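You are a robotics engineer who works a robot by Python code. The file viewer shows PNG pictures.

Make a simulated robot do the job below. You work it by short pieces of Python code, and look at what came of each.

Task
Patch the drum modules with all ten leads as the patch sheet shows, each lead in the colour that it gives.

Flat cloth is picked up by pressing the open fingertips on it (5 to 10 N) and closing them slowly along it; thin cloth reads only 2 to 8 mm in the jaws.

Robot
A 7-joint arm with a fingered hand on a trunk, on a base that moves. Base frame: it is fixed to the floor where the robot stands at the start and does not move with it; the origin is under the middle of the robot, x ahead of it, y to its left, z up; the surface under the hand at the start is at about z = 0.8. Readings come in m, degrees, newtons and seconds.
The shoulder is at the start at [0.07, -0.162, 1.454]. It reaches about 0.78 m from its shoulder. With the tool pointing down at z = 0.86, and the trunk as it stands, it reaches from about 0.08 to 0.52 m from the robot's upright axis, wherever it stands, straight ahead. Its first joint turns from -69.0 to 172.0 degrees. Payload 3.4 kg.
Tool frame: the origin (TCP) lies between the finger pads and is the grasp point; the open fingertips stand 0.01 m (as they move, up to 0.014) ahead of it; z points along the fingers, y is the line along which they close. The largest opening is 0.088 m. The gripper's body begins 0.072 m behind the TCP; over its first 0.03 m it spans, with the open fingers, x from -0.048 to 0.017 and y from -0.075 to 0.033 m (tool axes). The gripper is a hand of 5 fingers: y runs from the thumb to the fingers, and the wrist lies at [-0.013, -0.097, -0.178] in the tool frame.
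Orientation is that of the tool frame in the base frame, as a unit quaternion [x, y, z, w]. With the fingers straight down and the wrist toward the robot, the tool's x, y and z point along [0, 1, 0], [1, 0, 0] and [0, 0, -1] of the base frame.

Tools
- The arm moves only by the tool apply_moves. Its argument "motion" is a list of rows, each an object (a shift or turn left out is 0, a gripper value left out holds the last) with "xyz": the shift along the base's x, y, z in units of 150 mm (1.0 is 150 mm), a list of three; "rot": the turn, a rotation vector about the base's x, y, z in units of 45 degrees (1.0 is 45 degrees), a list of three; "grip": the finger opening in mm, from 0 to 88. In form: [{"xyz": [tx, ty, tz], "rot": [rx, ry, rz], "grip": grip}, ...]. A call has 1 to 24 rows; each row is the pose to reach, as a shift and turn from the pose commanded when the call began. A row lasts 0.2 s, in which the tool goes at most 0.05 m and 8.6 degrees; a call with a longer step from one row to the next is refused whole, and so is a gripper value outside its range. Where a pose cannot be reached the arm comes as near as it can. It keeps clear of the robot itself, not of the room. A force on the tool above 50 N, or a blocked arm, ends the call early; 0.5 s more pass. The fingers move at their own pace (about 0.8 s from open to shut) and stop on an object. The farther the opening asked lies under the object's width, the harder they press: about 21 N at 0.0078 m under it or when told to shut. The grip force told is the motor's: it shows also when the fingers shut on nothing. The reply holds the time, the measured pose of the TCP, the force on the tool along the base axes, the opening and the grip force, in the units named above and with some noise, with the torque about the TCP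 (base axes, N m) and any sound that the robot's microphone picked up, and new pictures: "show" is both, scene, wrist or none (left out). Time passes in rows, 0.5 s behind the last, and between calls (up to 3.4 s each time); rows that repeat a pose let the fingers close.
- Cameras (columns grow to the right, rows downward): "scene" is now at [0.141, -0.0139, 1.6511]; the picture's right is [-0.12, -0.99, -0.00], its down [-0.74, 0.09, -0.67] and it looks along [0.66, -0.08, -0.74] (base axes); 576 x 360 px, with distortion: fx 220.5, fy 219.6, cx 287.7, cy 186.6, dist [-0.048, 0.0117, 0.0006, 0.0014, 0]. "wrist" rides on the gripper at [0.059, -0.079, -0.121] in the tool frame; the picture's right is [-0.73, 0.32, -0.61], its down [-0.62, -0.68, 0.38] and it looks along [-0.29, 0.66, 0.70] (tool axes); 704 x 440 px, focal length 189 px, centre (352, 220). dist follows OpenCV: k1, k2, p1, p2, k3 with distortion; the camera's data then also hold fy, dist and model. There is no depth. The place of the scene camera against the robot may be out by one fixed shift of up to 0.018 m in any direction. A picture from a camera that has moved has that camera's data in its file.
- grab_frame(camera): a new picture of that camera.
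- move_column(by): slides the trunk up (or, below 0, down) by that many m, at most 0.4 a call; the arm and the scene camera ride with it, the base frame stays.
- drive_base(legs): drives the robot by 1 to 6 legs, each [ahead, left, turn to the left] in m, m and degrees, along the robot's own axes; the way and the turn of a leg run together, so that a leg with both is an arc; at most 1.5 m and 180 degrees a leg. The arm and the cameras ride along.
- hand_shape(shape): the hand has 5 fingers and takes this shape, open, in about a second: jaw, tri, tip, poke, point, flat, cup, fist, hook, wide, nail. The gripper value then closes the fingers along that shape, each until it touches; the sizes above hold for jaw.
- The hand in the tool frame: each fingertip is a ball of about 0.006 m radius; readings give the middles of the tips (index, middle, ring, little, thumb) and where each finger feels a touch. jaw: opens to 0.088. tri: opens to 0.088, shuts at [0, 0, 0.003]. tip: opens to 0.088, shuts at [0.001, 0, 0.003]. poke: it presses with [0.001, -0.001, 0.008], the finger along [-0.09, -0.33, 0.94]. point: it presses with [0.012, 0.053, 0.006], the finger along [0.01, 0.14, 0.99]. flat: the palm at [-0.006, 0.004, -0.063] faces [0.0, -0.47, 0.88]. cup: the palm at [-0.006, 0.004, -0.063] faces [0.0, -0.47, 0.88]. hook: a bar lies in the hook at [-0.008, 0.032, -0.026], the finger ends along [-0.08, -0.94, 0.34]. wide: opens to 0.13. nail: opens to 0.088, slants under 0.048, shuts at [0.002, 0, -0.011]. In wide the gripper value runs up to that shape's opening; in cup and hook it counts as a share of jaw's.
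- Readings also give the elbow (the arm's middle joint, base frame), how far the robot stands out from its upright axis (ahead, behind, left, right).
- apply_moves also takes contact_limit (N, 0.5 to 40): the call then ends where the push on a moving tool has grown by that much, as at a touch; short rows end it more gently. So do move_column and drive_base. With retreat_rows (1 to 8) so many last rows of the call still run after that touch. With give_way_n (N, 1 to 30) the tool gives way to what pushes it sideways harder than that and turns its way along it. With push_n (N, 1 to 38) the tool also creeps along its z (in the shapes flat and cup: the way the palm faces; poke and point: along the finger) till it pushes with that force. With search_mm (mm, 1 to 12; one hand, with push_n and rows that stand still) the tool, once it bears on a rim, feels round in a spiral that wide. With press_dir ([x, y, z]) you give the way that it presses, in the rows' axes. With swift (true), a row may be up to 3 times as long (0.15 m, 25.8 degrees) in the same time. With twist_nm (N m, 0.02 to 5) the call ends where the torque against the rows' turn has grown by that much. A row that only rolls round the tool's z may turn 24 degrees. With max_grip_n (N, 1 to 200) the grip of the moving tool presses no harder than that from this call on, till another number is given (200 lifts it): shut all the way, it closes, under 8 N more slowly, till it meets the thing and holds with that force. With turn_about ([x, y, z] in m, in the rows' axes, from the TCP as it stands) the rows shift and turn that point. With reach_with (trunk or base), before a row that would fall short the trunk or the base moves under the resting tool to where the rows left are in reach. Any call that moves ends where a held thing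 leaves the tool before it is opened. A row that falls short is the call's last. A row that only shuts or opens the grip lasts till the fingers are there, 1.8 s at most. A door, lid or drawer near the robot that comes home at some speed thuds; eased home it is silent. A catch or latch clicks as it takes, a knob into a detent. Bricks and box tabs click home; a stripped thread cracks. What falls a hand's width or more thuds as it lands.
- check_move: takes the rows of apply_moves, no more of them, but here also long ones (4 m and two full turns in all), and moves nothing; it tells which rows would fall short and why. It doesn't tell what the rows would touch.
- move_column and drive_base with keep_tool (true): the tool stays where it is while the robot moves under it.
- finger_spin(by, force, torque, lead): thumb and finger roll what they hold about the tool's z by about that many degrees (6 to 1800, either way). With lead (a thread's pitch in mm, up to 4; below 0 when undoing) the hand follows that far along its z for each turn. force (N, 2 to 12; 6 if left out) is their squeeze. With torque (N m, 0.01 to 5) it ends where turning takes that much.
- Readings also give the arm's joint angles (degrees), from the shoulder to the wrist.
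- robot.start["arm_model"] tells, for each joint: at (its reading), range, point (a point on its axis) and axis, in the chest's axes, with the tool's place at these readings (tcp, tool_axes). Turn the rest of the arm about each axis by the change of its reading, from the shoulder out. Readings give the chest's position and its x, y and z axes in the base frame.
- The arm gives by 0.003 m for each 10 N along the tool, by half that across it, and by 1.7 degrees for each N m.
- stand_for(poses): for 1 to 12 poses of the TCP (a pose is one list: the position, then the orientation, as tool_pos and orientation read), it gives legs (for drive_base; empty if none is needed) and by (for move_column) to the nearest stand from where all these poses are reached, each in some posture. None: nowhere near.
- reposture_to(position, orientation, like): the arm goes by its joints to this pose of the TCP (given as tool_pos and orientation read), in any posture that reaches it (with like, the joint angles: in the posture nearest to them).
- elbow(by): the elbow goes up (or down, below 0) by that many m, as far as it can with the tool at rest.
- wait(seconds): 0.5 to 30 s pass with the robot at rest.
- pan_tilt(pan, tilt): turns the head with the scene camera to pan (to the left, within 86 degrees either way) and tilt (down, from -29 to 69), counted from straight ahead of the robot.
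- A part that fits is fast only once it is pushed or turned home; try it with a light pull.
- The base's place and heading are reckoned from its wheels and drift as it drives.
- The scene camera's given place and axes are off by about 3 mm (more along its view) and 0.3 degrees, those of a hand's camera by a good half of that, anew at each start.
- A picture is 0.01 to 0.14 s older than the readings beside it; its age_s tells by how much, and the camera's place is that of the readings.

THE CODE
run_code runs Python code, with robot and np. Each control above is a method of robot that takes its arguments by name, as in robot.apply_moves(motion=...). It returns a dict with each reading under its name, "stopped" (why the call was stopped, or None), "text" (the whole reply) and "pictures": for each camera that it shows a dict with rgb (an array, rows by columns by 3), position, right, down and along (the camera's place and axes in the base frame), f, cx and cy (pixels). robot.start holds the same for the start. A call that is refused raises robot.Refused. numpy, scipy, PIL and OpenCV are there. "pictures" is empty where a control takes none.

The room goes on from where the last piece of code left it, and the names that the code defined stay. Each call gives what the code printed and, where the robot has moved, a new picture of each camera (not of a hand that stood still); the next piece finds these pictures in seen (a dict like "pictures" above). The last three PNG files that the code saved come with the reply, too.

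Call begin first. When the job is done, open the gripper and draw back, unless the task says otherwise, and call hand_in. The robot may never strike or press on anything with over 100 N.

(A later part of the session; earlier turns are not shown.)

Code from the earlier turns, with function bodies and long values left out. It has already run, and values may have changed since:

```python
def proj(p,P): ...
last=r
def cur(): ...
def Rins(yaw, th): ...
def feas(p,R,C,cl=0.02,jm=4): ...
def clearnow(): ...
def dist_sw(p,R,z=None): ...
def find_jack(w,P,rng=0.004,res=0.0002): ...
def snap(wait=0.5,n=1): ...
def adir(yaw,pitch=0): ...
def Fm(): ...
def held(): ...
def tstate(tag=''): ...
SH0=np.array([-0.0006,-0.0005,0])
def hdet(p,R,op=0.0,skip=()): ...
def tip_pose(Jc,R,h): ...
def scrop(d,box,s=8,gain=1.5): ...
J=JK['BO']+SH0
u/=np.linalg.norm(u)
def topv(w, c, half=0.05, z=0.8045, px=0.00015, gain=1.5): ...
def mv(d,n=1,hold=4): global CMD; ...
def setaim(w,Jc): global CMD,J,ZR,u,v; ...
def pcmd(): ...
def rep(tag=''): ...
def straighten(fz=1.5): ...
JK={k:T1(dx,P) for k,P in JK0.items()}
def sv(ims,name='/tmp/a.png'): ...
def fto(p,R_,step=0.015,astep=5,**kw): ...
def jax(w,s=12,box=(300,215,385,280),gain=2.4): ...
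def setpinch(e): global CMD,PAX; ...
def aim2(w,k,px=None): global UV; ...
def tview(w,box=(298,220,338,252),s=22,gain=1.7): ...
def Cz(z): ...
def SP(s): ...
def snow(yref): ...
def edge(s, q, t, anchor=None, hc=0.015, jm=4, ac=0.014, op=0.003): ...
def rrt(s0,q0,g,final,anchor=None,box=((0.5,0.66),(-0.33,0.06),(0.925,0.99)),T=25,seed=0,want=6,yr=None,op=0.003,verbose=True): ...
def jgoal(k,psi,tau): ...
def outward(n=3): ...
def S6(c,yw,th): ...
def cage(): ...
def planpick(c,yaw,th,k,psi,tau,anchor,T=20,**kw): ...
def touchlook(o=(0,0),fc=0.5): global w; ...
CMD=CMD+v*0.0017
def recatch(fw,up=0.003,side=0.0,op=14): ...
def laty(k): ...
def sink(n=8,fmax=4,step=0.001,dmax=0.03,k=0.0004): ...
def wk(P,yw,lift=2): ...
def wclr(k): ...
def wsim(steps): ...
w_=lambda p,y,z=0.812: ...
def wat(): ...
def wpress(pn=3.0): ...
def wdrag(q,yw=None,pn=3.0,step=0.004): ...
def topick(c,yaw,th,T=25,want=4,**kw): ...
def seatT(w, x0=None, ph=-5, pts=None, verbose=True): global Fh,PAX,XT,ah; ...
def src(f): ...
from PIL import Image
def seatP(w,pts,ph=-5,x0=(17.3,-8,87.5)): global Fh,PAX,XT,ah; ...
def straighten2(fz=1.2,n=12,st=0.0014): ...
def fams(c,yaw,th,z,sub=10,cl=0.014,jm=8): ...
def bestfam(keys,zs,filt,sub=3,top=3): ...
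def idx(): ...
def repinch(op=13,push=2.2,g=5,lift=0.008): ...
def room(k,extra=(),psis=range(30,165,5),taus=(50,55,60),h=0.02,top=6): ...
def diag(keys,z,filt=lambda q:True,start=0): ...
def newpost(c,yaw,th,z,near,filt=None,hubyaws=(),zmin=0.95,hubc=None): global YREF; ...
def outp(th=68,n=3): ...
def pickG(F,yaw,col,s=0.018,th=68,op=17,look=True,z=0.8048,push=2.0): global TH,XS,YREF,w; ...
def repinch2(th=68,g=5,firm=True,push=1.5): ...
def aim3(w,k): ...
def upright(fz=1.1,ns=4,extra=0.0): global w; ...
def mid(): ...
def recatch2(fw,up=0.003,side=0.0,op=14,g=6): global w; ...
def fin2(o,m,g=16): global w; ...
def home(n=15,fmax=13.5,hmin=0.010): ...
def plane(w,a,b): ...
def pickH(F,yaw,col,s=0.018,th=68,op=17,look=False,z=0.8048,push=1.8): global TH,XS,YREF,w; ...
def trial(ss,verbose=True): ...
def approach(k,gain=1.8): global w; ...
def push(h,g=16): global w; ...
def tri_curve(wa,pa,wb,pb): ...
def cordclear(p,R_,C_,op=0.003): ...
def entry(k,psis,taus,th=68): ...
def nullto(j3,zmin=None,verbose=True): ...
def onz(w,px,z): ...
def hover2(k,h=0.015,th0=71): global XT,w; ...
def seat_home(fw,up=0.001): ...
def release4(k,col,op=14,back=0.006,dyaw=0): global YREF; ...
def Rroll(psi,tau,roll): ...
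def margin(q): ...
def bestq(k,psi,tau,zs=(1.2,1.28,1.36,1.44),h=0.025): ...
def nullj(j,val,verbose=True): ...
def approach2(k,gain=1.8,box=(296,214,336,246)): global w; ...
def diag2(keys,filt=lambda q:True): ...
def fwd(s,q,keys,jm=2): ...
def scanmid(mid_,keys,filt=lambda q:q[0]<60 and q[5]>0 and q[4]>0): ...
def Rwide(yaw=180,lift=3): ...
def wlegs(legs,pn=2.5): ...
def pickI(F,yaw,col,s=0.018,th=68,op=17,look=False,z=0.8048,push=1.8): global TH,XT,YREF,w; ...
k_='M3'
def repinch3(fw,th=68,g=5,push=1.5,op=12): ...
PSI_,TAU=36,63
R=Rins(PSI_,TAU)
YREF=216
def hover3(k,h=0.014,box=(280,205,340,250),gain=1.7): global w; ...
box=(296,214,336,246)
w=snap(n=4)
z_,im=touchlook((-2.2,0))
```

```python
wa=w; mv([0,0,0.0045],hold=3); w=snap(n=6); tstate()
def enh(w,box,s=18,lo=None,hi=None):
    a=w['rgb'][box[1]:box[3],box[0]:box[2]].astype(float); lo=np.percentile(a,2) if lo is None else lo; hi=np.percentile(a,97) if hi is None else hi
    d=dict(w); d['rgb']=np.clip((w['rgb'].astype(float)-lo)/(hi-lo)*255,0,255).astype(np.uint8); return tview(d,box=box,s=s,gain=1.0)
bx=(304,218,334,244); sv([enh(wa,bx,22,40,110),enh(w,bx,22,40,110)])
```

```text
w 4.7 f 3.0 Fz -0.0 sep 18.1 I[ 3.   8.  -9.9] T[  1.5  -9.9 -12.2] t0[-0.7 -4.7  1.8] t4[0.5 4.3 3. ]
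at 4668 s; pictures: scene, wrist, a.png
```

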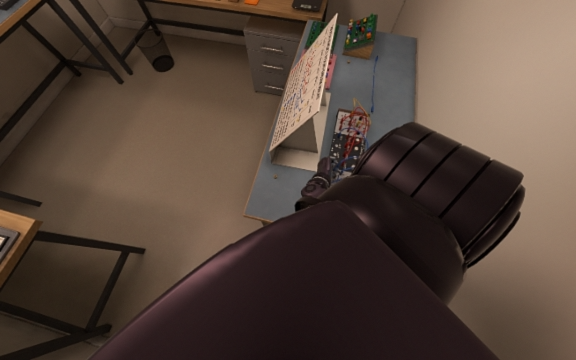

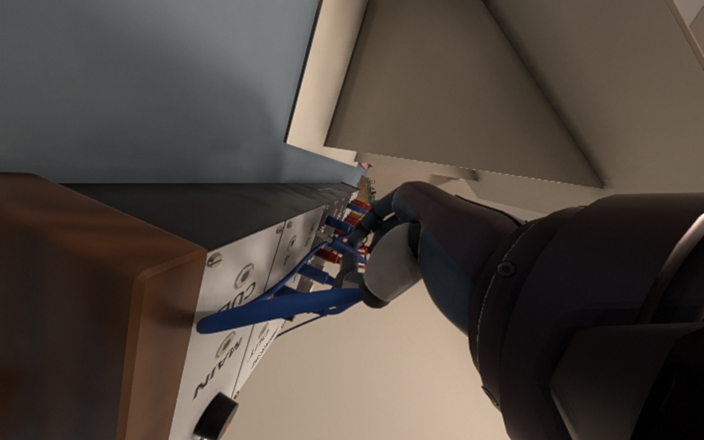

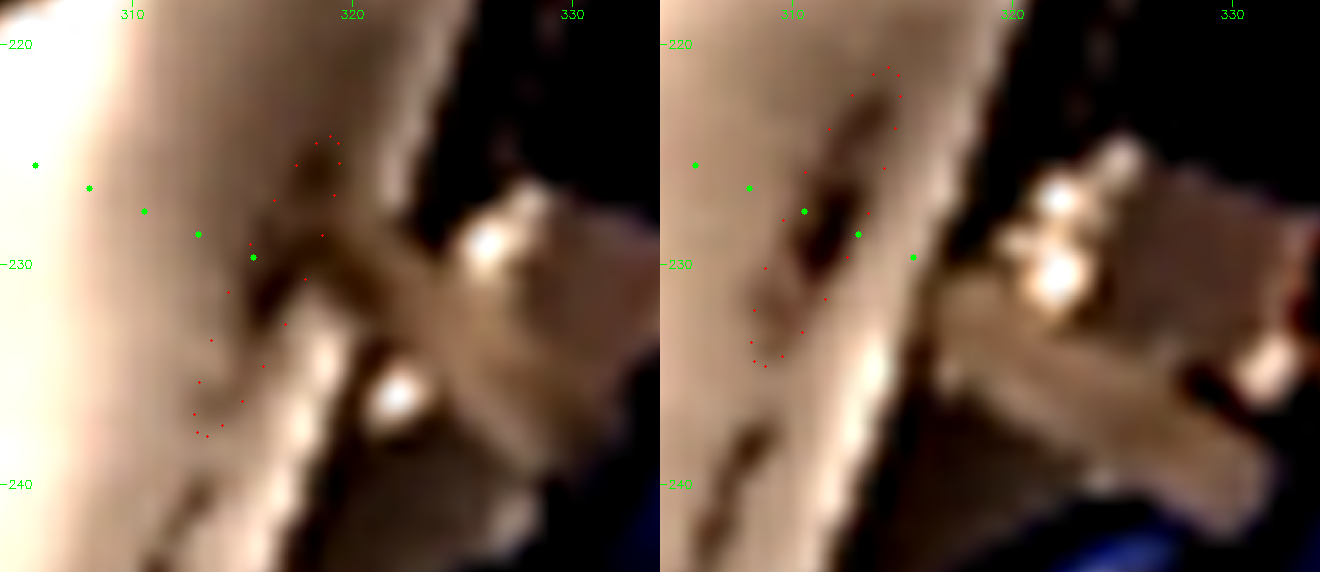

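```python
im=seatP(w,((315.8,231.8),(331.3,240.8)),x0=(18,-9,85)); aim2(w,k_,(311.4,228.3)); z_,_i=touchlook((-2.2,0)); w=snap(n=6); sv([im,enh(w,bx,22,40,110)])
```

```text
seat [18.3 -8.8 84.4] res [-0.1 -0.1  0.1  0.1] ym -1.0
  J shift [ 0.1 -0.4  0.4] tip [-1.6 -1.1  4.2] axis [-0.34  0.13 -0.93]
   (-2.2, 0) z -0.0 F [ 0.1 -0.2  0.9] w 3.9 read [-2.2  0.8 -1. ]
at 4675 s; pictures: scene, wrist, a.png
```

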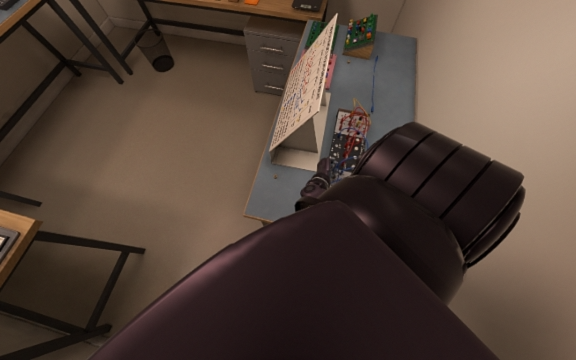

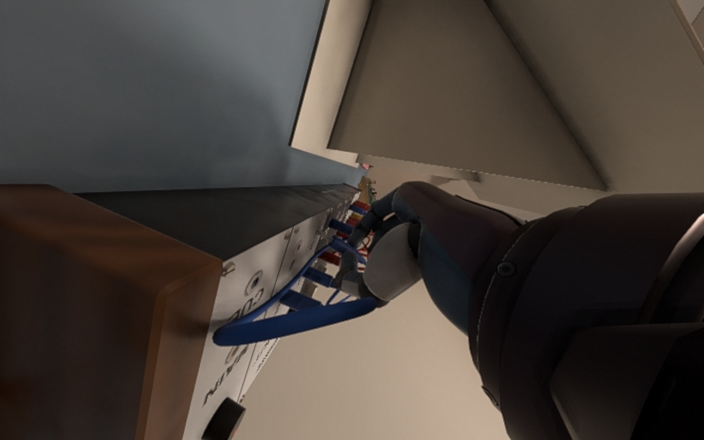

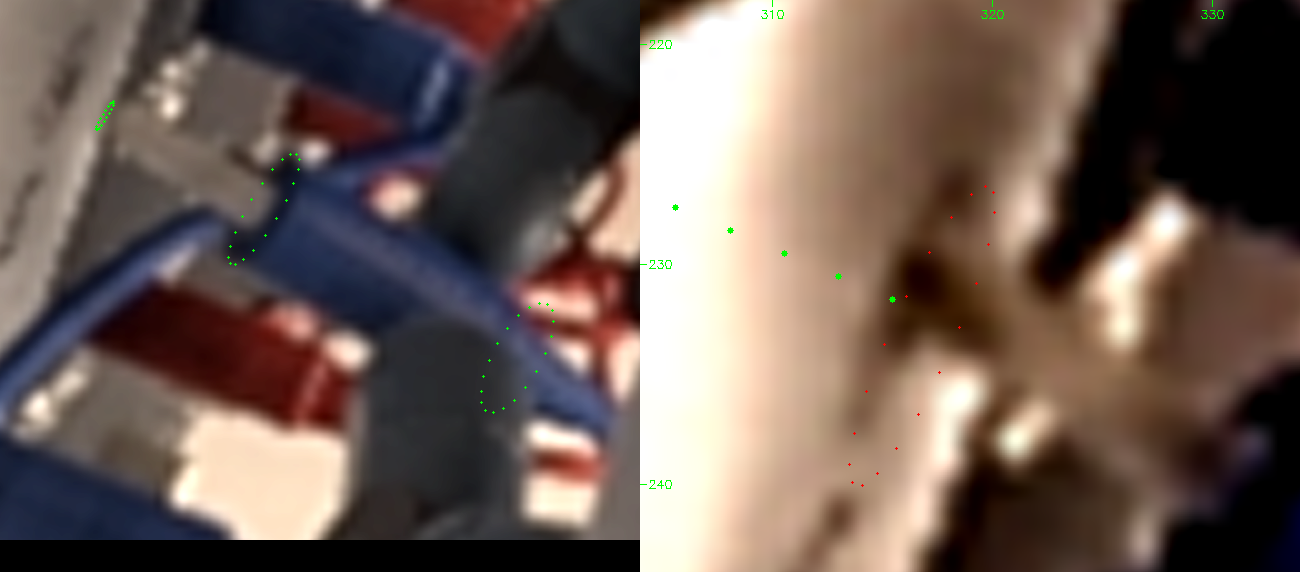

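```python
tstate(); mv([0,0,0.003],hold=3); tstate(); print(outward(3)); print({k:round(v_*1000) for k,v_ in hdet(*cur(),skip=(k_,)).items() if v_<0.03}); print(last['touch']); w=snap(n=6); sv([enh(w,bx,22,40,110),scrop(w,(305,215,369,269),s=10,gain=2.4)])
```

```text
w 3.9 f 2.8 Fz 0.6 sep 16.6 I[ 3.   8.  -9.9] T[  2.   -8.5 -11.8] t0[-1.3 -3.6  1.3] t4[0.  3.1 1.9]
 w 3.9 f 3.3 Fz -0.3 sep 16.6 I[ 3.   8.  -9.9] T[  2.   -8.5 -11.8] t0[-1.5 -3.9  1.4] t4[-0.3  3.2  3. ]
0.005056095197975362
{'BO': 14, 'M2': 11, 'M1': 13, 'case': 27, 'tips': 27}
[[0.002, 0.004, -0.0076], None, None, None, [0.0022, -0.0049, -0.0099]]
at 4677 s; pictures: scene, wrist, a.png
```

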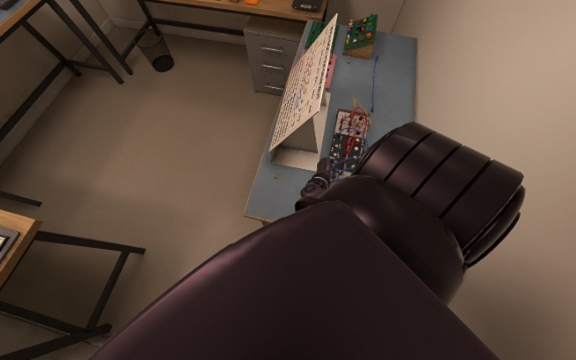

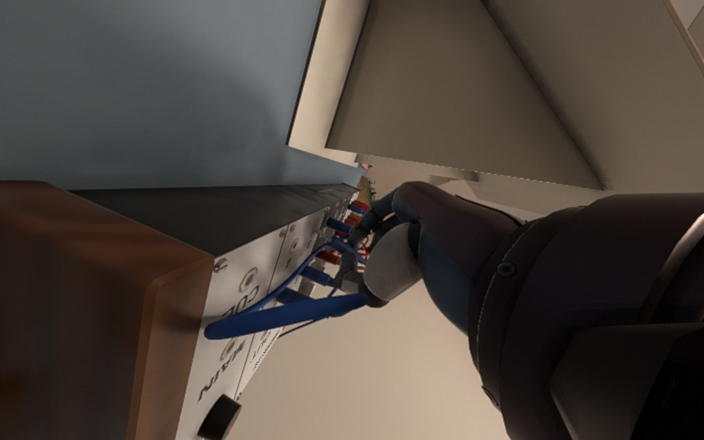

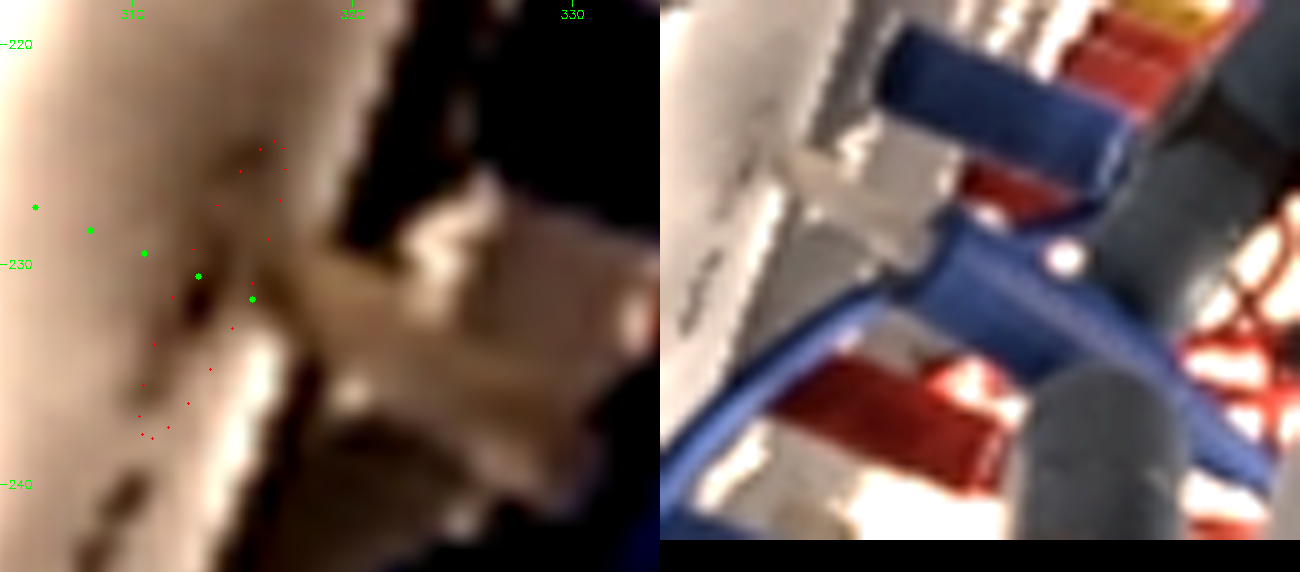

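```python
im=seatP(w,((315.8,230.3),(331.0,239.9)),x0=(18,-9,85)); aim2(w,k_,(313.1,230.5)); z_,_i=touchlook((0.4,0),fc=0.45); w=snap(n=6); tstate(); sv([im,enh(w,bx,22,40,110)])
```

```text
seat [18.8 -7.6 87.6] res [ 0.  0. -0. -0.] ym -0.3
  J shift [-0.  -0.1 -0.2] tip [-3.1  0.9  2.3] axis [-0.39  0.16 -0.91]
   (0.4, 0) z -2.1 F [ 0.1 -0.4  0.7] w 3.9 read [-0.4 -0.5 -2.2]
 w 3.8 f 3.1 Fz -0.2 sep 16.9 I[ 3.   8.  -9.9] T[  2.6  -8.9 -10.7] t0[-1.8 -3.5  3.2] t4[-1.6  3.4  2.2]
at 4688 s; pictures: scene, wrist, a.png
```

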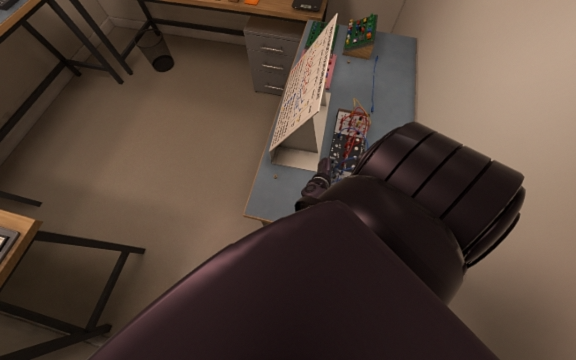

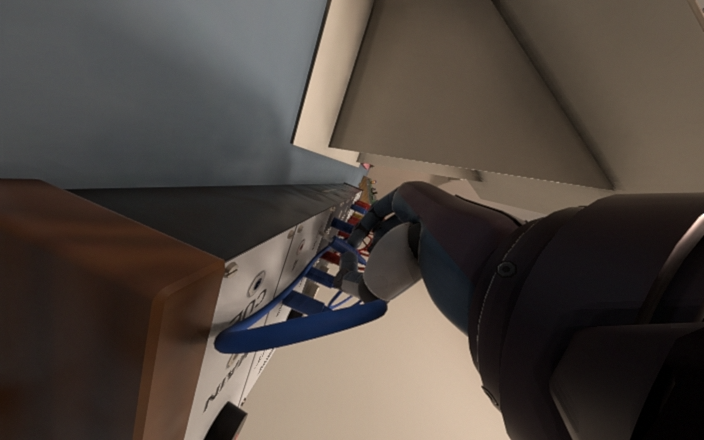

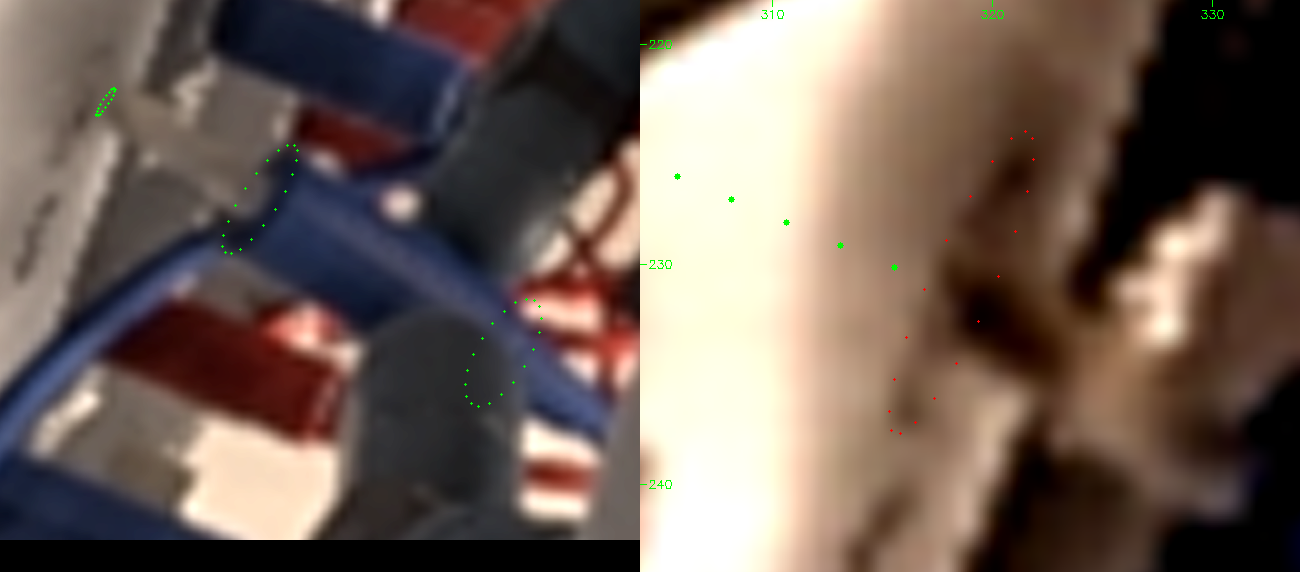

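```python
CMD=CMD-u*0.0004
upright(fz=0.9,ns=2)
```

```text
pinch [12.7 -5.2 27.5]
  str pinch cmd 11.4 -4.7 h 27.0 read 11.8 -5.6 27.4 | F 0.6 -0.0 1.7 w 3.8 g 3 
  str pinch cmd 10.1 -4.1 h 27.4 read 10.8 -4.8 27.1 | F 0.8 -0.6 2.9 w 4.5 g 6 
  str pinch cmd 8.8 -3.6 h 27.8 read 10.6 -3.4 27.4 | F 0.4 -0.5 1.2 w 4.0 g 3 
  str pinch cmd 7.5 -3.1 h 27.8 read 7.8 -3.6 27.6 | F 0.5 -0.4 1.7 w 3.8 g 3 
  str pinch cmd 6.2 -2.5 h 28.2 read 7.2 -3.2 27.5 | F 0.6 -0.4 1.9 w 3.8 g 3 
  str pinch cmd 5.0 -2.0 h 28.6 read 6.1 -1.6 29.0 | F 0.5 -0.4 0.3 w 3.8 g 3 
  str pinch cmd 3.7 -1.5 h 28.1 read 4.6 -2.0 28.1 | F 0.4 -0.2 1.2 w 3.3 g 3 
  str pinch cmd 2.4 -1.0 h 28.1 read 3.3 -1.6 27.8 | F 0.0 -0.1 1.0 w 3.6 g 3 
  str pinch cmd 1.1 -0.4 h 28.1 read 1.8 -0.9 27.8 | F 0.2 0.1 0.4 w 3.9 g 2 
  str pinch cmd 0.0 0.0 h 27.6 read 1.4 0.6 27.4 | F -0.0 -0.1 0.8 w 3.9 g 3 
  sink pinch cmd 0.0 0.0 h 26.7 read 0.1 -0.9 26.9 | F 0.3 0.4 1.1 w 4.0 g 3 
  sink pinch cmd 0.0 0.0 h 25.8 read -0.0 -1.0 26.9 | F 0.4 -0.1 1.2 w 4.0 g 3 
  outward 0.00680491652303984 mid [-2.8 -1.9 28.5]
at 4703 s; pictures: scene, wrist, a.png
```

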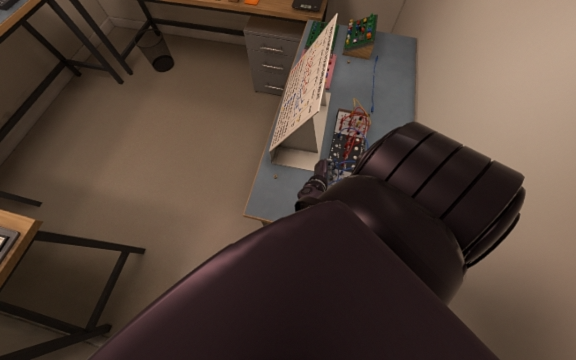

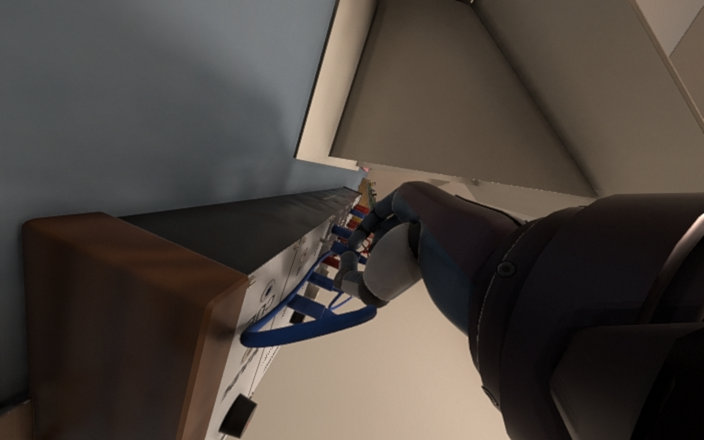

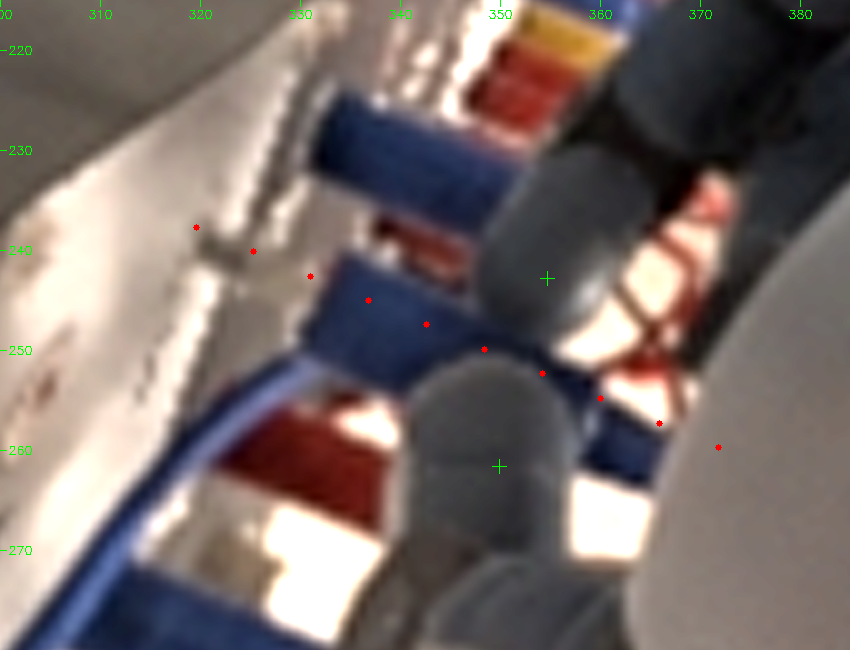

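```python
mv([0,0,0.0008],hold=2); rep('ease')
for i in range(3):
    mv(-adir(PSI_)*0.0011+adir(PSI_+90)*0.0003,hold=3); rep('back')
    if not held(): break
for i in range(3):
    if not held() or last['grip_width']<0.0028: break
    mv([0,0,-0.0008],hold=3); rep('sink')
    if Fm()[2]>2.0: break
w=snap(n=3); print(outward(2),np.round(mid()*1000,1)); sv([jax(w,s=10,gain=2.0)])
```

```text
ease pinch cmd 0.0 0.0 h 26.6 read 0.2 -0.8 26.8 | F 0.1 -0.0 1.8 w 4.0 g 3 
  back pinch cmd -0.8 0.9 h 26.6 read -0.4 0.6 26.2 | F 0.2 -0.4 1.1 w 4.7 g 2 
  back pinch cmd -1.5 1.7 h 26.6 read -1.4 1.4 26.8 | F 0.0 -0.2 -0.3 w 3.9 g 4 
  back pinch cmd -2.3 2.6 h 26.6 read -1.3 3.3 26.9 | F 0.5 -0.1 0.6 w 3.9 g 3 
  sink pinch cmd -2.3 2.6 h 25.8 read -1.7 2.9 25.3 | F 0.3 -0.4 1.6 w 3.9 g 3 
  sink pinch cmd -2.3 2.6 h 25.0 read -1.1 2.0 24.7 | F 0.3 -0.3 1.6 w 3.4 g 3 
  sink pinch cmd -2.3 2.6 h 24.2 read -2.1 1.8 25.0 | F -0.1 -0.2 1.7 w 3.0 g 3 
0.008975898858034247 [-6.3 -0.5 25.9]
at 4711 s; pictures: scene, wrist, a.png
```

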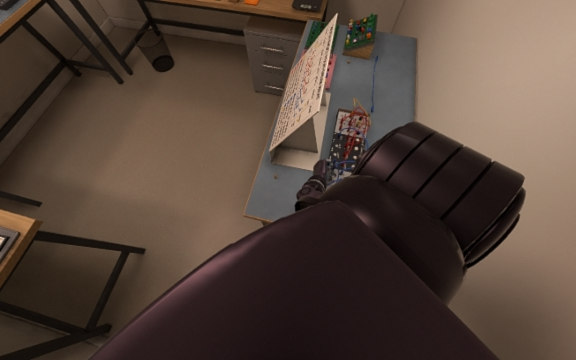

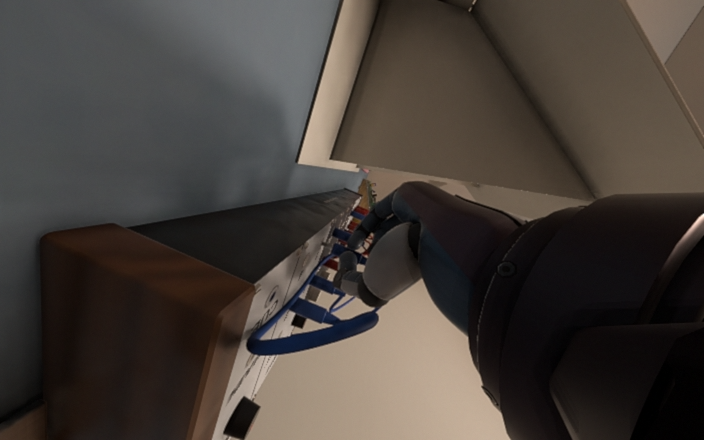

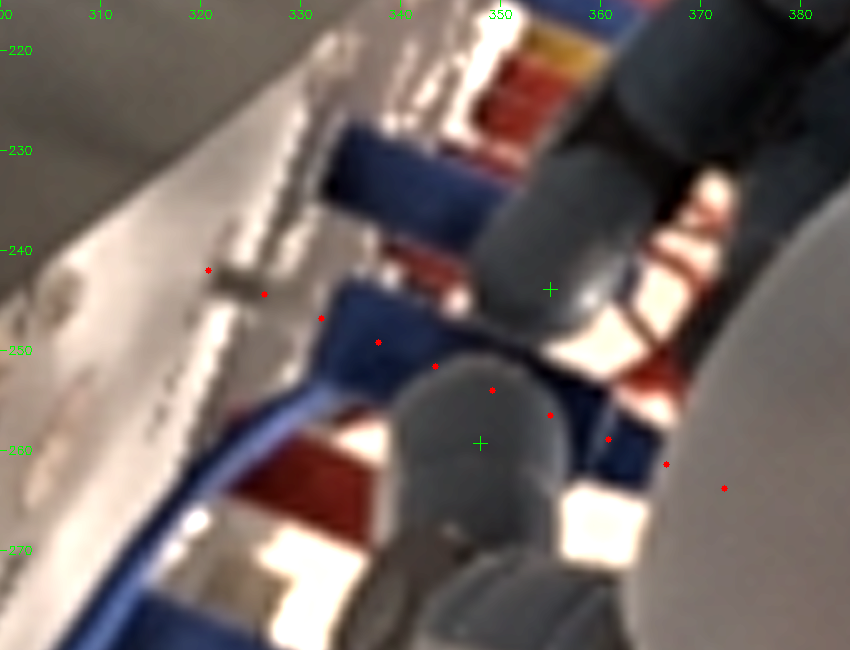

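```python
o_,m_=recatch2(0.0072,up=0.002)
```

```text
shut w 5.7 f 6.0 Fz 0.1 sep 17.5 I[ 3.1  7.2 -9.6] T[  1.8 -10.  -12.5] t0[-0.2 -2.9 -0.3] t4[0.5 4.1 1.5]
  room (0.0072, 'M2') outward 1.2 mid(fw,left,h) [ 0.9 -0.4 27.4] F [-0.1  0.4  0.2]
at 4717 s; pictures: scene, wrist, a.png
```

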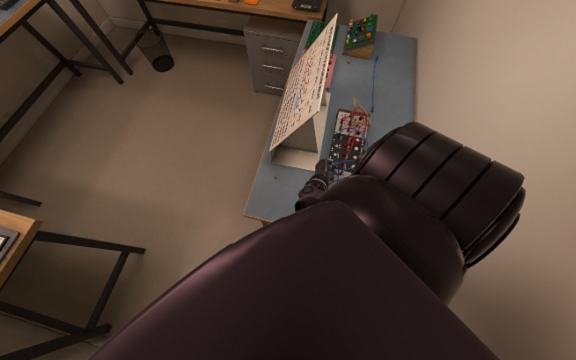

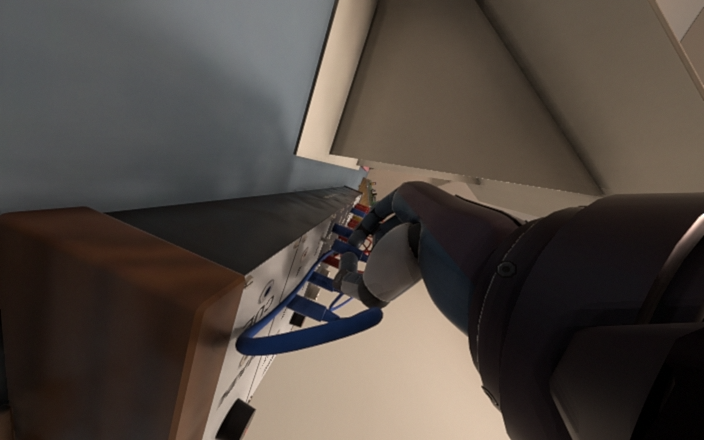

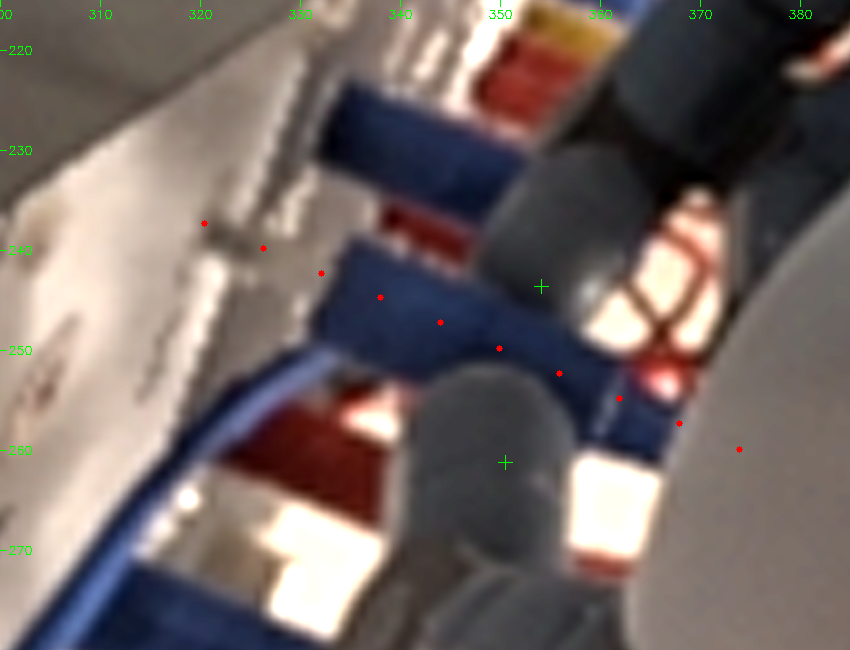

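```python
p_,R_=cur(); h=hdet(p_+[0,0,-0.013],R_,skip=(k_,)); print({k:round(v_*1000) for k,v_ in h.items() if v_<0.03})
setpinch(adir(PSI_)*0.0012+[0,0,m_[2]]); straighten(); setpinch(np.array([0,0,m_[2]])); sink(3,fmax=3.0); mv([0,0,0.001],hold=1); ok=push(pcmd()[2])
```

```text
{'BO': 18, 'M2': 11, 'M1': 18, 'case': 7, 'tips': 8}
  str pinch cmd -0.0 -0.0 h 26.9 read 0.2 0.4 26.8 | F 0.5 0.1 0.9 w 5.6 g 6 
   pinch cmd 0.0 0.0 h 26.4 read 0.2 0.3 26.8 | F 0.3 0.3 0.8 w 5.6 g 6 
   pinch cmd 0.0 0.0 h 25.4 read 0.5 -0.1 25.9 | F 0.3 0.0 2.2 w 5.8 g 6 
   pinch cmd 0.0 0.0 h 24.4 read 0.4 1.2 25.3 | F 0.1 0.3 3.3 w 5.9 g 6 
 w 4.9 f 15.3 Fz 2.2 sep 16.4 I[  3.9   6.9 -10.7] T[  1.7  -9.3 -11.7] t0[-0.3 -2.8  1.3] t4[1.9 2.7 1.1]
   pinch cmd 0.0 0.0 h 23.9 read -1.2 0.0 23.9 | F 0.8 0.5 2.3 w 4.9 g 17 
   pinch cmd 0.2 0.3 h 22.4 read -0.6 0.3 21.9 | F 0.3 -0.2 3.2 w 4.9 g 16 
   pinch cmd 0.2 0.3 h 20.9 read -0.4 0.3 21.6 | F -0.0 -0.2 4.7 w 4.9 g 16 
   pinch cmd 0.2 0.3 h 19.4 read -0.5 -0.4 21.5 | F 0.3 0.2 6.5 w 4.8 g 16 
   pinch cmd 0.2 0.3 h 18.4 read -0.4 -0.2 21.1 | F 0.4 -0.4 7.5 w 4.8 g 16 
   pinch cmd 0.2 0.3 h 17.4 read -0.6 -0.6 20.0 | F 0.6 -0.7 8.3 w 4.8 g 16 
   pinch cmd 0.5 0.2 h 16.4 read -0.2 -0.6 19.2 | F 0.7 -0.1 9.3 w 4.9 g 16 
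   pinch cmd 0.4 0.2 h 15.4 read -1.3 -0.3 17.8 | F -0.3 -0.5 6.8 w 4.8 g 16 
   pinch cmd 0.4 0.2 h 14.4 read -1.5 -0.5 17.0 | F -0.8 -0.2 7.2 w 4.9 g 16 ['heard: snap']
 w 4.9 f 16.2 Fz 7.2 sep 16.4 I[  3.9   6.9 -10.7] T[  3.6  -9.4 -12. ] t0[ 0.6 -3.7  2. ] t4[-0.2  3.5  2.2]
True
at 4733 s; pictures: scene, wrist, a.png
```

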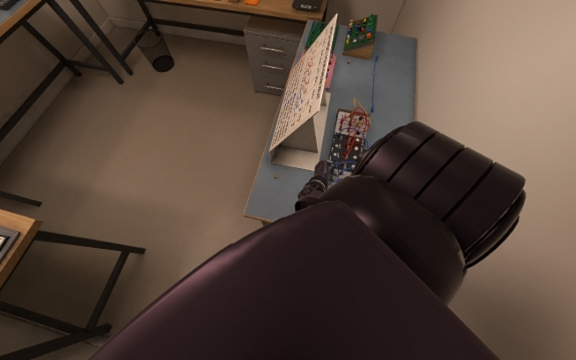

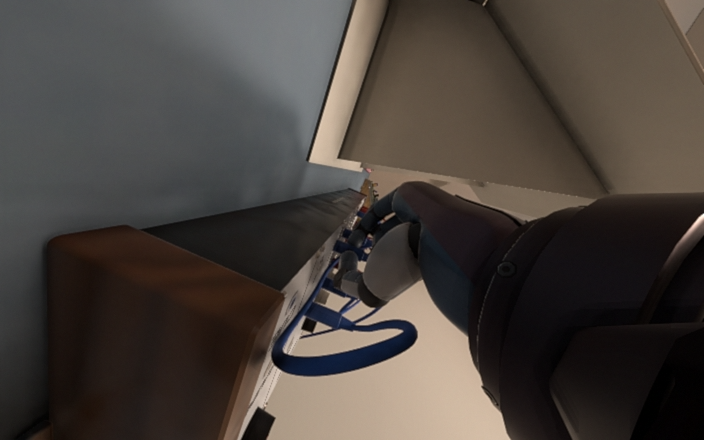

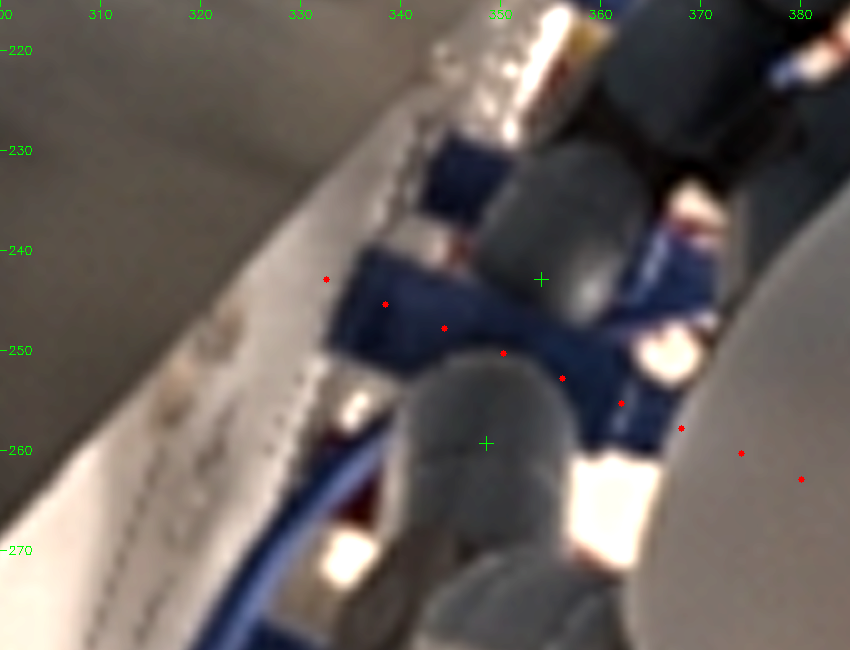

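```python
ok=release4('M3','b',dyaw=10); w=snap(n=2); Image.fromarray(scrop(w,(100,40,560,440),s=3,gain=1.4)).save('/tmp/b.png'); print(snow(YREF)); sv([topv(w,(0.66,-0.15),half=0.14,px=0.0004)])
```

```text
[0.461, -0.23, 0.875, 217.928, 153.168, 1.44] m 18 arm 36 hand 7 M2 [-15, 16, -10, 70, 113, 63, -131]
    [0.456, -0.233, 0.893, 221.928, 150.168, 1.44] m 20 arm 37 hand 12 M2 [-20, 19, -9, 80, 117, 60, -135]
    [0.457, -0.233, 0.953, 225.928, 135.168, 1.44] m 22 arm 43 hand 24 M2 [-33, 28, -2, 106, 142, 56, -147]
  released [-0.3 -0.7  0.4] [-32.9, 28.6, -3.1, 106.0, 141.7, 57.2, -146.7]
[  0.4589  -0.231    0.9532 226.2916 135.4887   1.4394]
at 4742 s; pictures: scene, wrist, b.png, a.png
```

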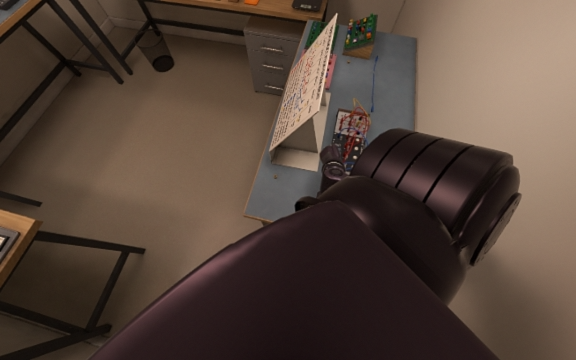

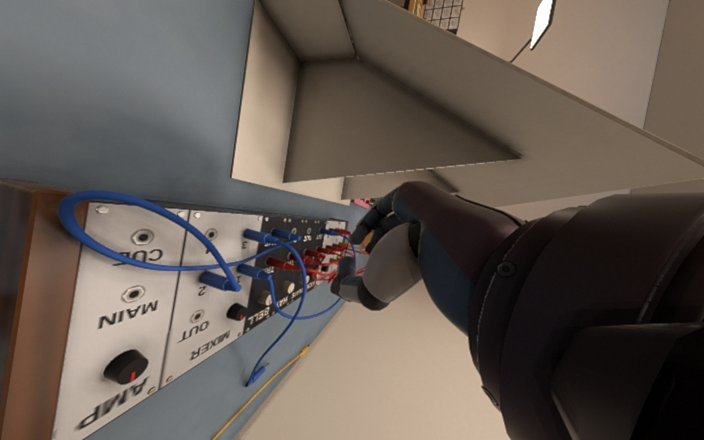

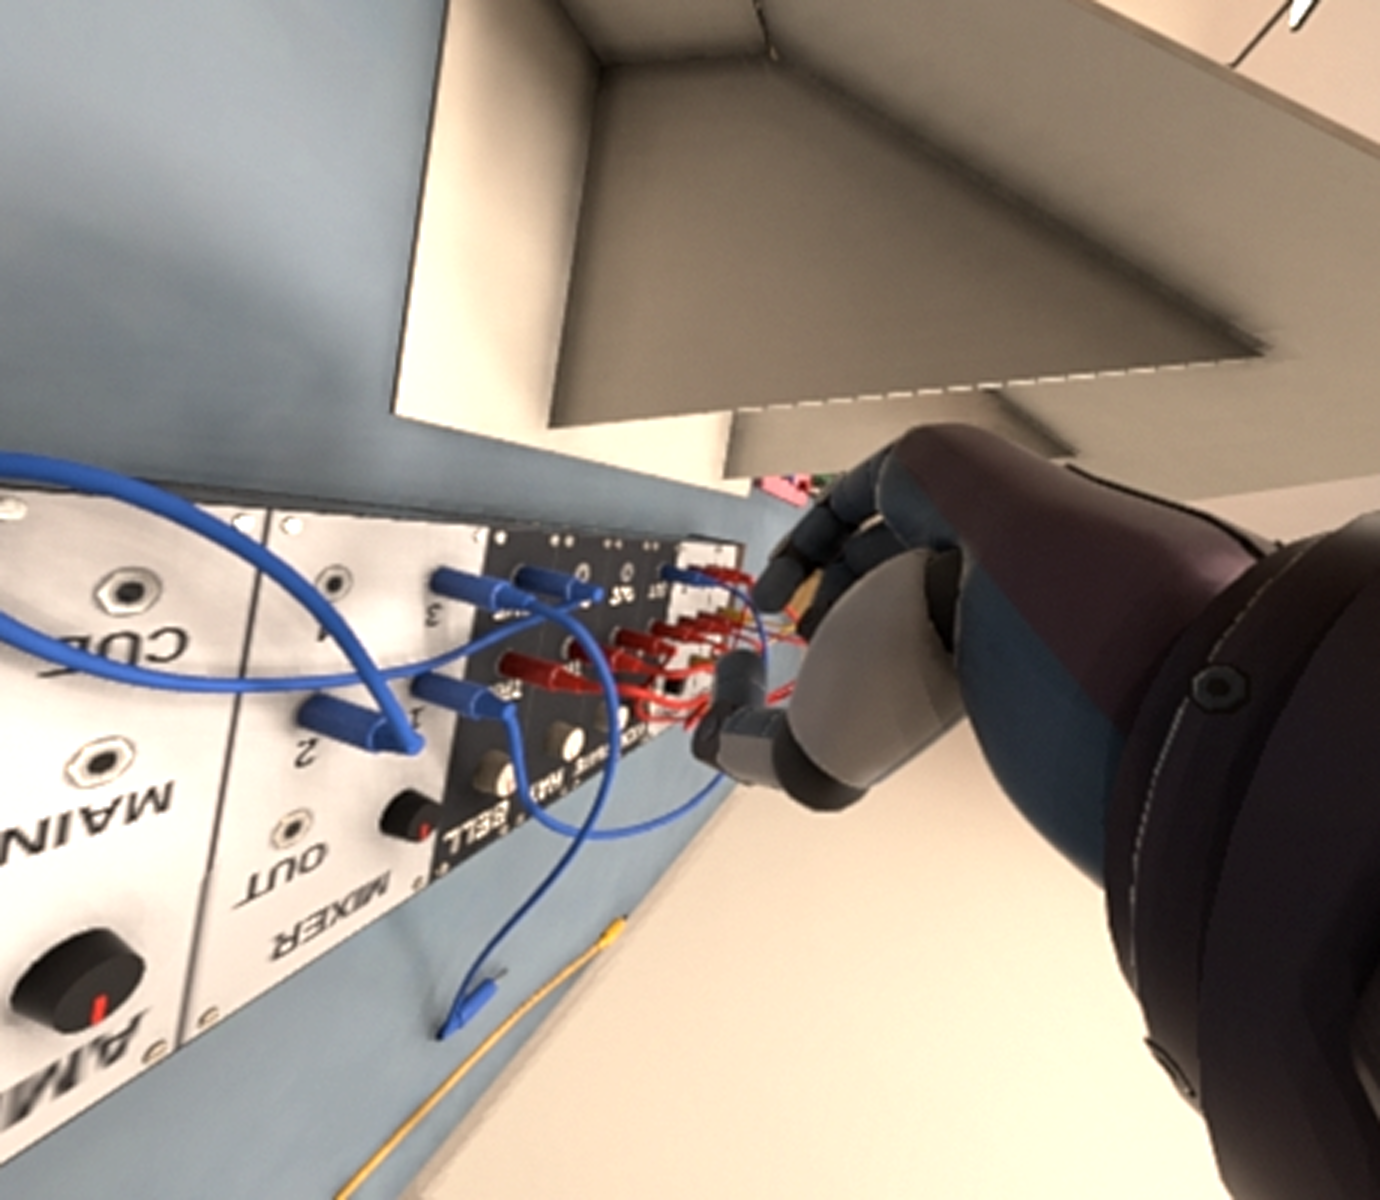

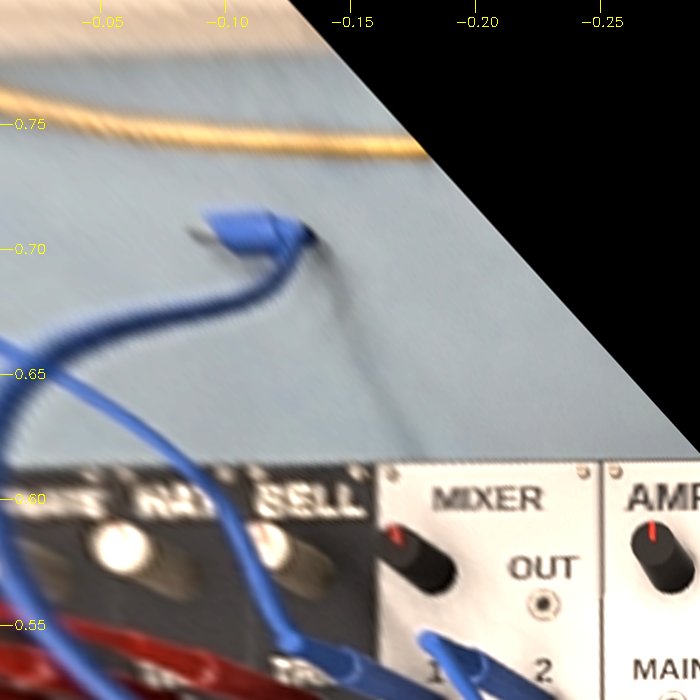

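```python
entry('SO',[35,40,45,50],[52,56,60],th=75)
k_='SO'; PSI_,TAU=42,56; R=Rins(PSI_,TAU); g,fin=jgoal(k_,PSI_,TAU); bestq('SO',42,56,zs=(1.07,1.2,1.3,1.38))
c=np.array([0.706,-0.116,0.807])
for hd in (90,):
  for z in (1.07,1.15,1.22,1.3):
    s,Q=fams(c,hd,68,z); print(hd,z,round(dist_sw(*SP(s),z),3),[np.round(np.degrees(q)).astype(int).tolist() for q in Q])
```

```text
35 52: 8ST/13sheet/11HT/12case | 56: 11ST/11sheet/11HT/12case | 60: 13ST/9sheet/11HT/11sheet
40 52: 7ST/15HT/10HT/12case | 56: 9ST/14sheet/11HT/12case | 60: 12ST/12sheet/11HT/11case
45 52: 6ST/13HT/8HT/10HT | 56: 8ST/13HT/9HT/11HT | 60: 10HT/13HT/9HT/10case
50 52: 4ST/10HT/6HT/9HT | 56: 6ST/11HT/6HT/8HT | 60: 8HT/11HT/7HT/5case
   1.07 m12 c15 [118, 10, 136, 131, 7, -59, 151] | m11 c15 [83, -12, 107, 131, -8, -60, -153] | m9 c15 [-31, 132, -28, 131, 17, -72, 94]
   1.2 m23 c15 [-8, 8, 37, 116, -20, -58, -36] | m10 c15 [63, -13, 114, 116, 13, -50, -152] | m5 c15 [87, 6, 141, 116, 20, -61, 166]
   1.3 m25 c15 [-15, 18, 21, 96, -33, -48, -2] | m16 c15 [62, -4, 131, 96, -147, 47, 0] | m14 c15 [-6, 3, 38, 96, 150, 37, 153]
   1.38 m25 c15 [-12, 29, -1, 75, 136, 48, -147] | m25 c15 [-9, 13, 23, 75, -52, -33, 13] | m19 c15 [47, -3, 128, 75, -130, 37, -9]
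90 1.07 0.384 [[-52, 133, -61, 108, -153, 16, 64], [-19, 123, -66, 108, -125, 34, 17], [33, 117, -89, 108, -126, 59, -7], [-56, 135, -61, 108, 14, -14, -101], [-36, 128, -62, 108, 48, -24, -147], [50, 21, 97, 108, 129, 66, -154], [128, 47, 119, 108, -153, 16, 64], [161, 57, 114, 108, -125, 34, 17], [50, 21, 97, 108, -51, -66, 26], [119, 43, 119, 108, 0, -14, -83], [133, 49, 119, 108, 36, -18, -129]]
90 1.15 0.415 [[-57, 119, -45, 99, -137, 27, 43], [-11, 106, -66, 99, -131, 45, 14], [44, 105, -105, 99, -134, 57, 0], [-57, 119, -45, 99, 43, -27, -137], [25, 15, 91, 99, 141, 71, -129], [109, 54, 136, 99, -151, 20, 68], [149, 71, 126, 99, -131, 39, 22], [25, 15, 91, 99, -39, -71, 51], [98, 46, 134, 99, 1, -17, -74], [114, 56, 136, 99, 35, -22, -122]]
90 1.22 0.452 [[-57, 96, -23, 88, -134, 45, 17], [36, 92, -108, 88, -136, 50, 10], [-57, 96, -23, 88, 46, -45, -163], [2, 15, 75, 88, 153, 71, -101], [44, 18, 115, 88, 133, 41, -146], [-55, 59, 24, 88, -153, 72, -24], [2, 15, 75, 88, -27, -71, 79], [44, 18, 115, 88, -47, -41, 34], [-58, 62, 22, 88, 29, -70, 159]]
90 1.3 0.503 [[161, 107, 137, 69, -142, 51, 0], [-6, 18, 63, 69, 156, 61, -81], [28, 16, 110, 69, 130, 36, -122], [46, 73, -136, 69, -130, 36, 22], [8, 77, -82, 69, -137, 45, 10], [-24, 71, -34, 69, -144, 53, -3], [-25, 34, 33, 69, -1, -67, 129], [7, 14, 81, 69, -36, -53, 84], [40, 23, 127, 69, -53, -24, 40], [46, 73, -136, 69, 50, -36, -158]]
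at 4742 s; pictures: none, as the robot has not moved
```

```python
PSI_,TAU=42,55; R=Rins(PSI_,TAU); g,fin=jgoal(k_,PSI_,TAU)
def route_so(z,z2=None):
    r=[np.r_[c,90,68,z],(0.69,-0.125,0.85,96,72,z)]
    if z2: r.append((0.69,-0.125,0.85,96,72,z2)); z=z2
    return r+[(0.64,-0.115,0.925,125,84,z),(0.565,-0.095,0.975,168,100,z),(0.50,-0.095,0.98,205,116,z),np.r_[JK[k_]+[0.006,0.004,0.11],222,127,z],np.r_[fin[0],z],np.r_[fin[1],z]]
def diag3(keys,filt=lambda q:True):
    ss=[np.array(k,float) for k in keys]; s0=ss[0]; Q,E=feas(*SP(s0),Cz(s0[5]),cl=0.016,jm=6); sel=[]
    for q in Q:
        if filt(np.degrees(q)) and all(np.abs(q-o).max()>np.radians(22) for o in sel): sel.append(q)
    out=[]
    for q in sel:
        ok,M,q2,s2=fwd(s0,q,ss[1:])
        if ok: print('  z',s0[5],np.round(np.degrees(q)).astype(int).tolist(),'m %.0f'%M,np.round(np.degrees(q2)).astype(int).tolist()); out.append((M,q))
    return out
for z,z2 in ((1.07,None),(1.15,None),(1.22,None),(1.3,None),(1.22,1.32)):
    print(z,z2); diag3(route_so(z,z2))
```

```text
1.07 None
  z 1.07 [119, 43, 119, 108, 0, -14, -83] m 6 [89, -9, 113, 131, -6, -59, -161]
  z 1.07 [128, 47, 119, 108, 27, -16, -116] m 3 [90, -9, 113, 131, -6, -59, -162]
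  z 1.07 [138, 50, 119, 108, 43, -21, -139] m 3 [90, -9, 113, 131, -6, -59, -162]
  z 1.07 [161, 57, 114, 108, 55, -34, -163] m 3 [90, -9, 113, 131, -6, -59, -162]
1.15 None
1.22 None
1.3 None
  z 1.3 [-25, 34, 33, 69, -1, -67, 129] m 3 [-16, 54, -19, 95, -23, -68, 43]
1.22 1.32
at 4742 s; pictures: none, as the robot has not moved
```

```python
ANC=np.r_[JK['M3']+[0,0,0.045],0.285]; gg=np.r_[JK[k_]+[0.006,0.004,0.11],222,127]
cands=[(1.07,(50,21,97,108,-51,-66,26)),(1.22,(44,18,115,88,-47,-41,34)),(1.3,(7,14,81,69,-36,-53,84)),(1.3,(-25,34,33,69,-1,-67,129)),(1.3,(28,16,110,69,130,36,-122))]
RES={}
for z,q_ in cands:
    s=np.r_[c,90,68,z]; Q,E=feas(*SP(s),Cz(z),cl=0.016,jm=6); q0=min(Q,key=lambda q:np.abs(np.degrees(q)-q_).max())
    ok,(s1,q1,m)=edge(s,q0,np.r_[0.69,-0.125,0.85,96,72,z],None,hc=-1,jm=2,ac=0.008); print(z,np.round(np.degrees(q0)),ok,round(m))
    if ok: RES[(z,q_)]=rrt(s1,q1,gg,fin,anchor=ANC,box=((0.5,0.68),(-0.2,-0.05),(0.94,1.0)),T=15,yr=(80,240),want=5)
```

```text
1.07 [ 50.  21.  97. 108. -51. -66.  26.] True 10
  nodes 11 solutions 5 5s
  margin 14 end [  9.  -6.  63.  73. -21. -10. -57.]
     [0.69, -0.12, 0.85, 96.0, 72.0, 1.38]
     [0.47, -0.1, 0.96, 222.0, 127.0, 1.38]
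1.22 [ 44.  18. 115.  88. -47. -41.  34.] True 29
  nodes 12 solutions 5 5s
  margin 15 end [  7.  -8.  59.  88. -17. -22. -59.]
     [0.69, -0.12, 0.85, 96.0, 72.0, 1.33]
     [0.47, -0.1, 0.96, 222.0, 127.0, 1.33]
1.3 [  7.  14.  81.  69. -36. -53.  84.] True 17
  nodes 7 solutions 5 2s
  margin 6 end [-13.  14.  25.  95. -32. -45.  -7.]
     [0.61, -0.09, 0.97, 229.61, 135.27, 1.3]
     [0.47, -0.1, 0.96, 222.0, 127.0, 1.3]
1.3 [-25.  34.  33.  69.  -1. -67. 129.] True 5
  nodes 5 solutions 5 2s
  margin 9 end [ -6.  43. -28.  70. -35. -56.  53.]
     [0.69, -0.12, 0.85, 96.0, 72.0, 1.39]
     [0.47, -0.1, 0.96, 222.0, 127.0, 1.39]
1.3 [  28.   16.  110.   69.  130.   36. -122.] True 26
  nodes 66 solutions 0 15s
at 4742 s; pictures: none, as the robot has not moved
```

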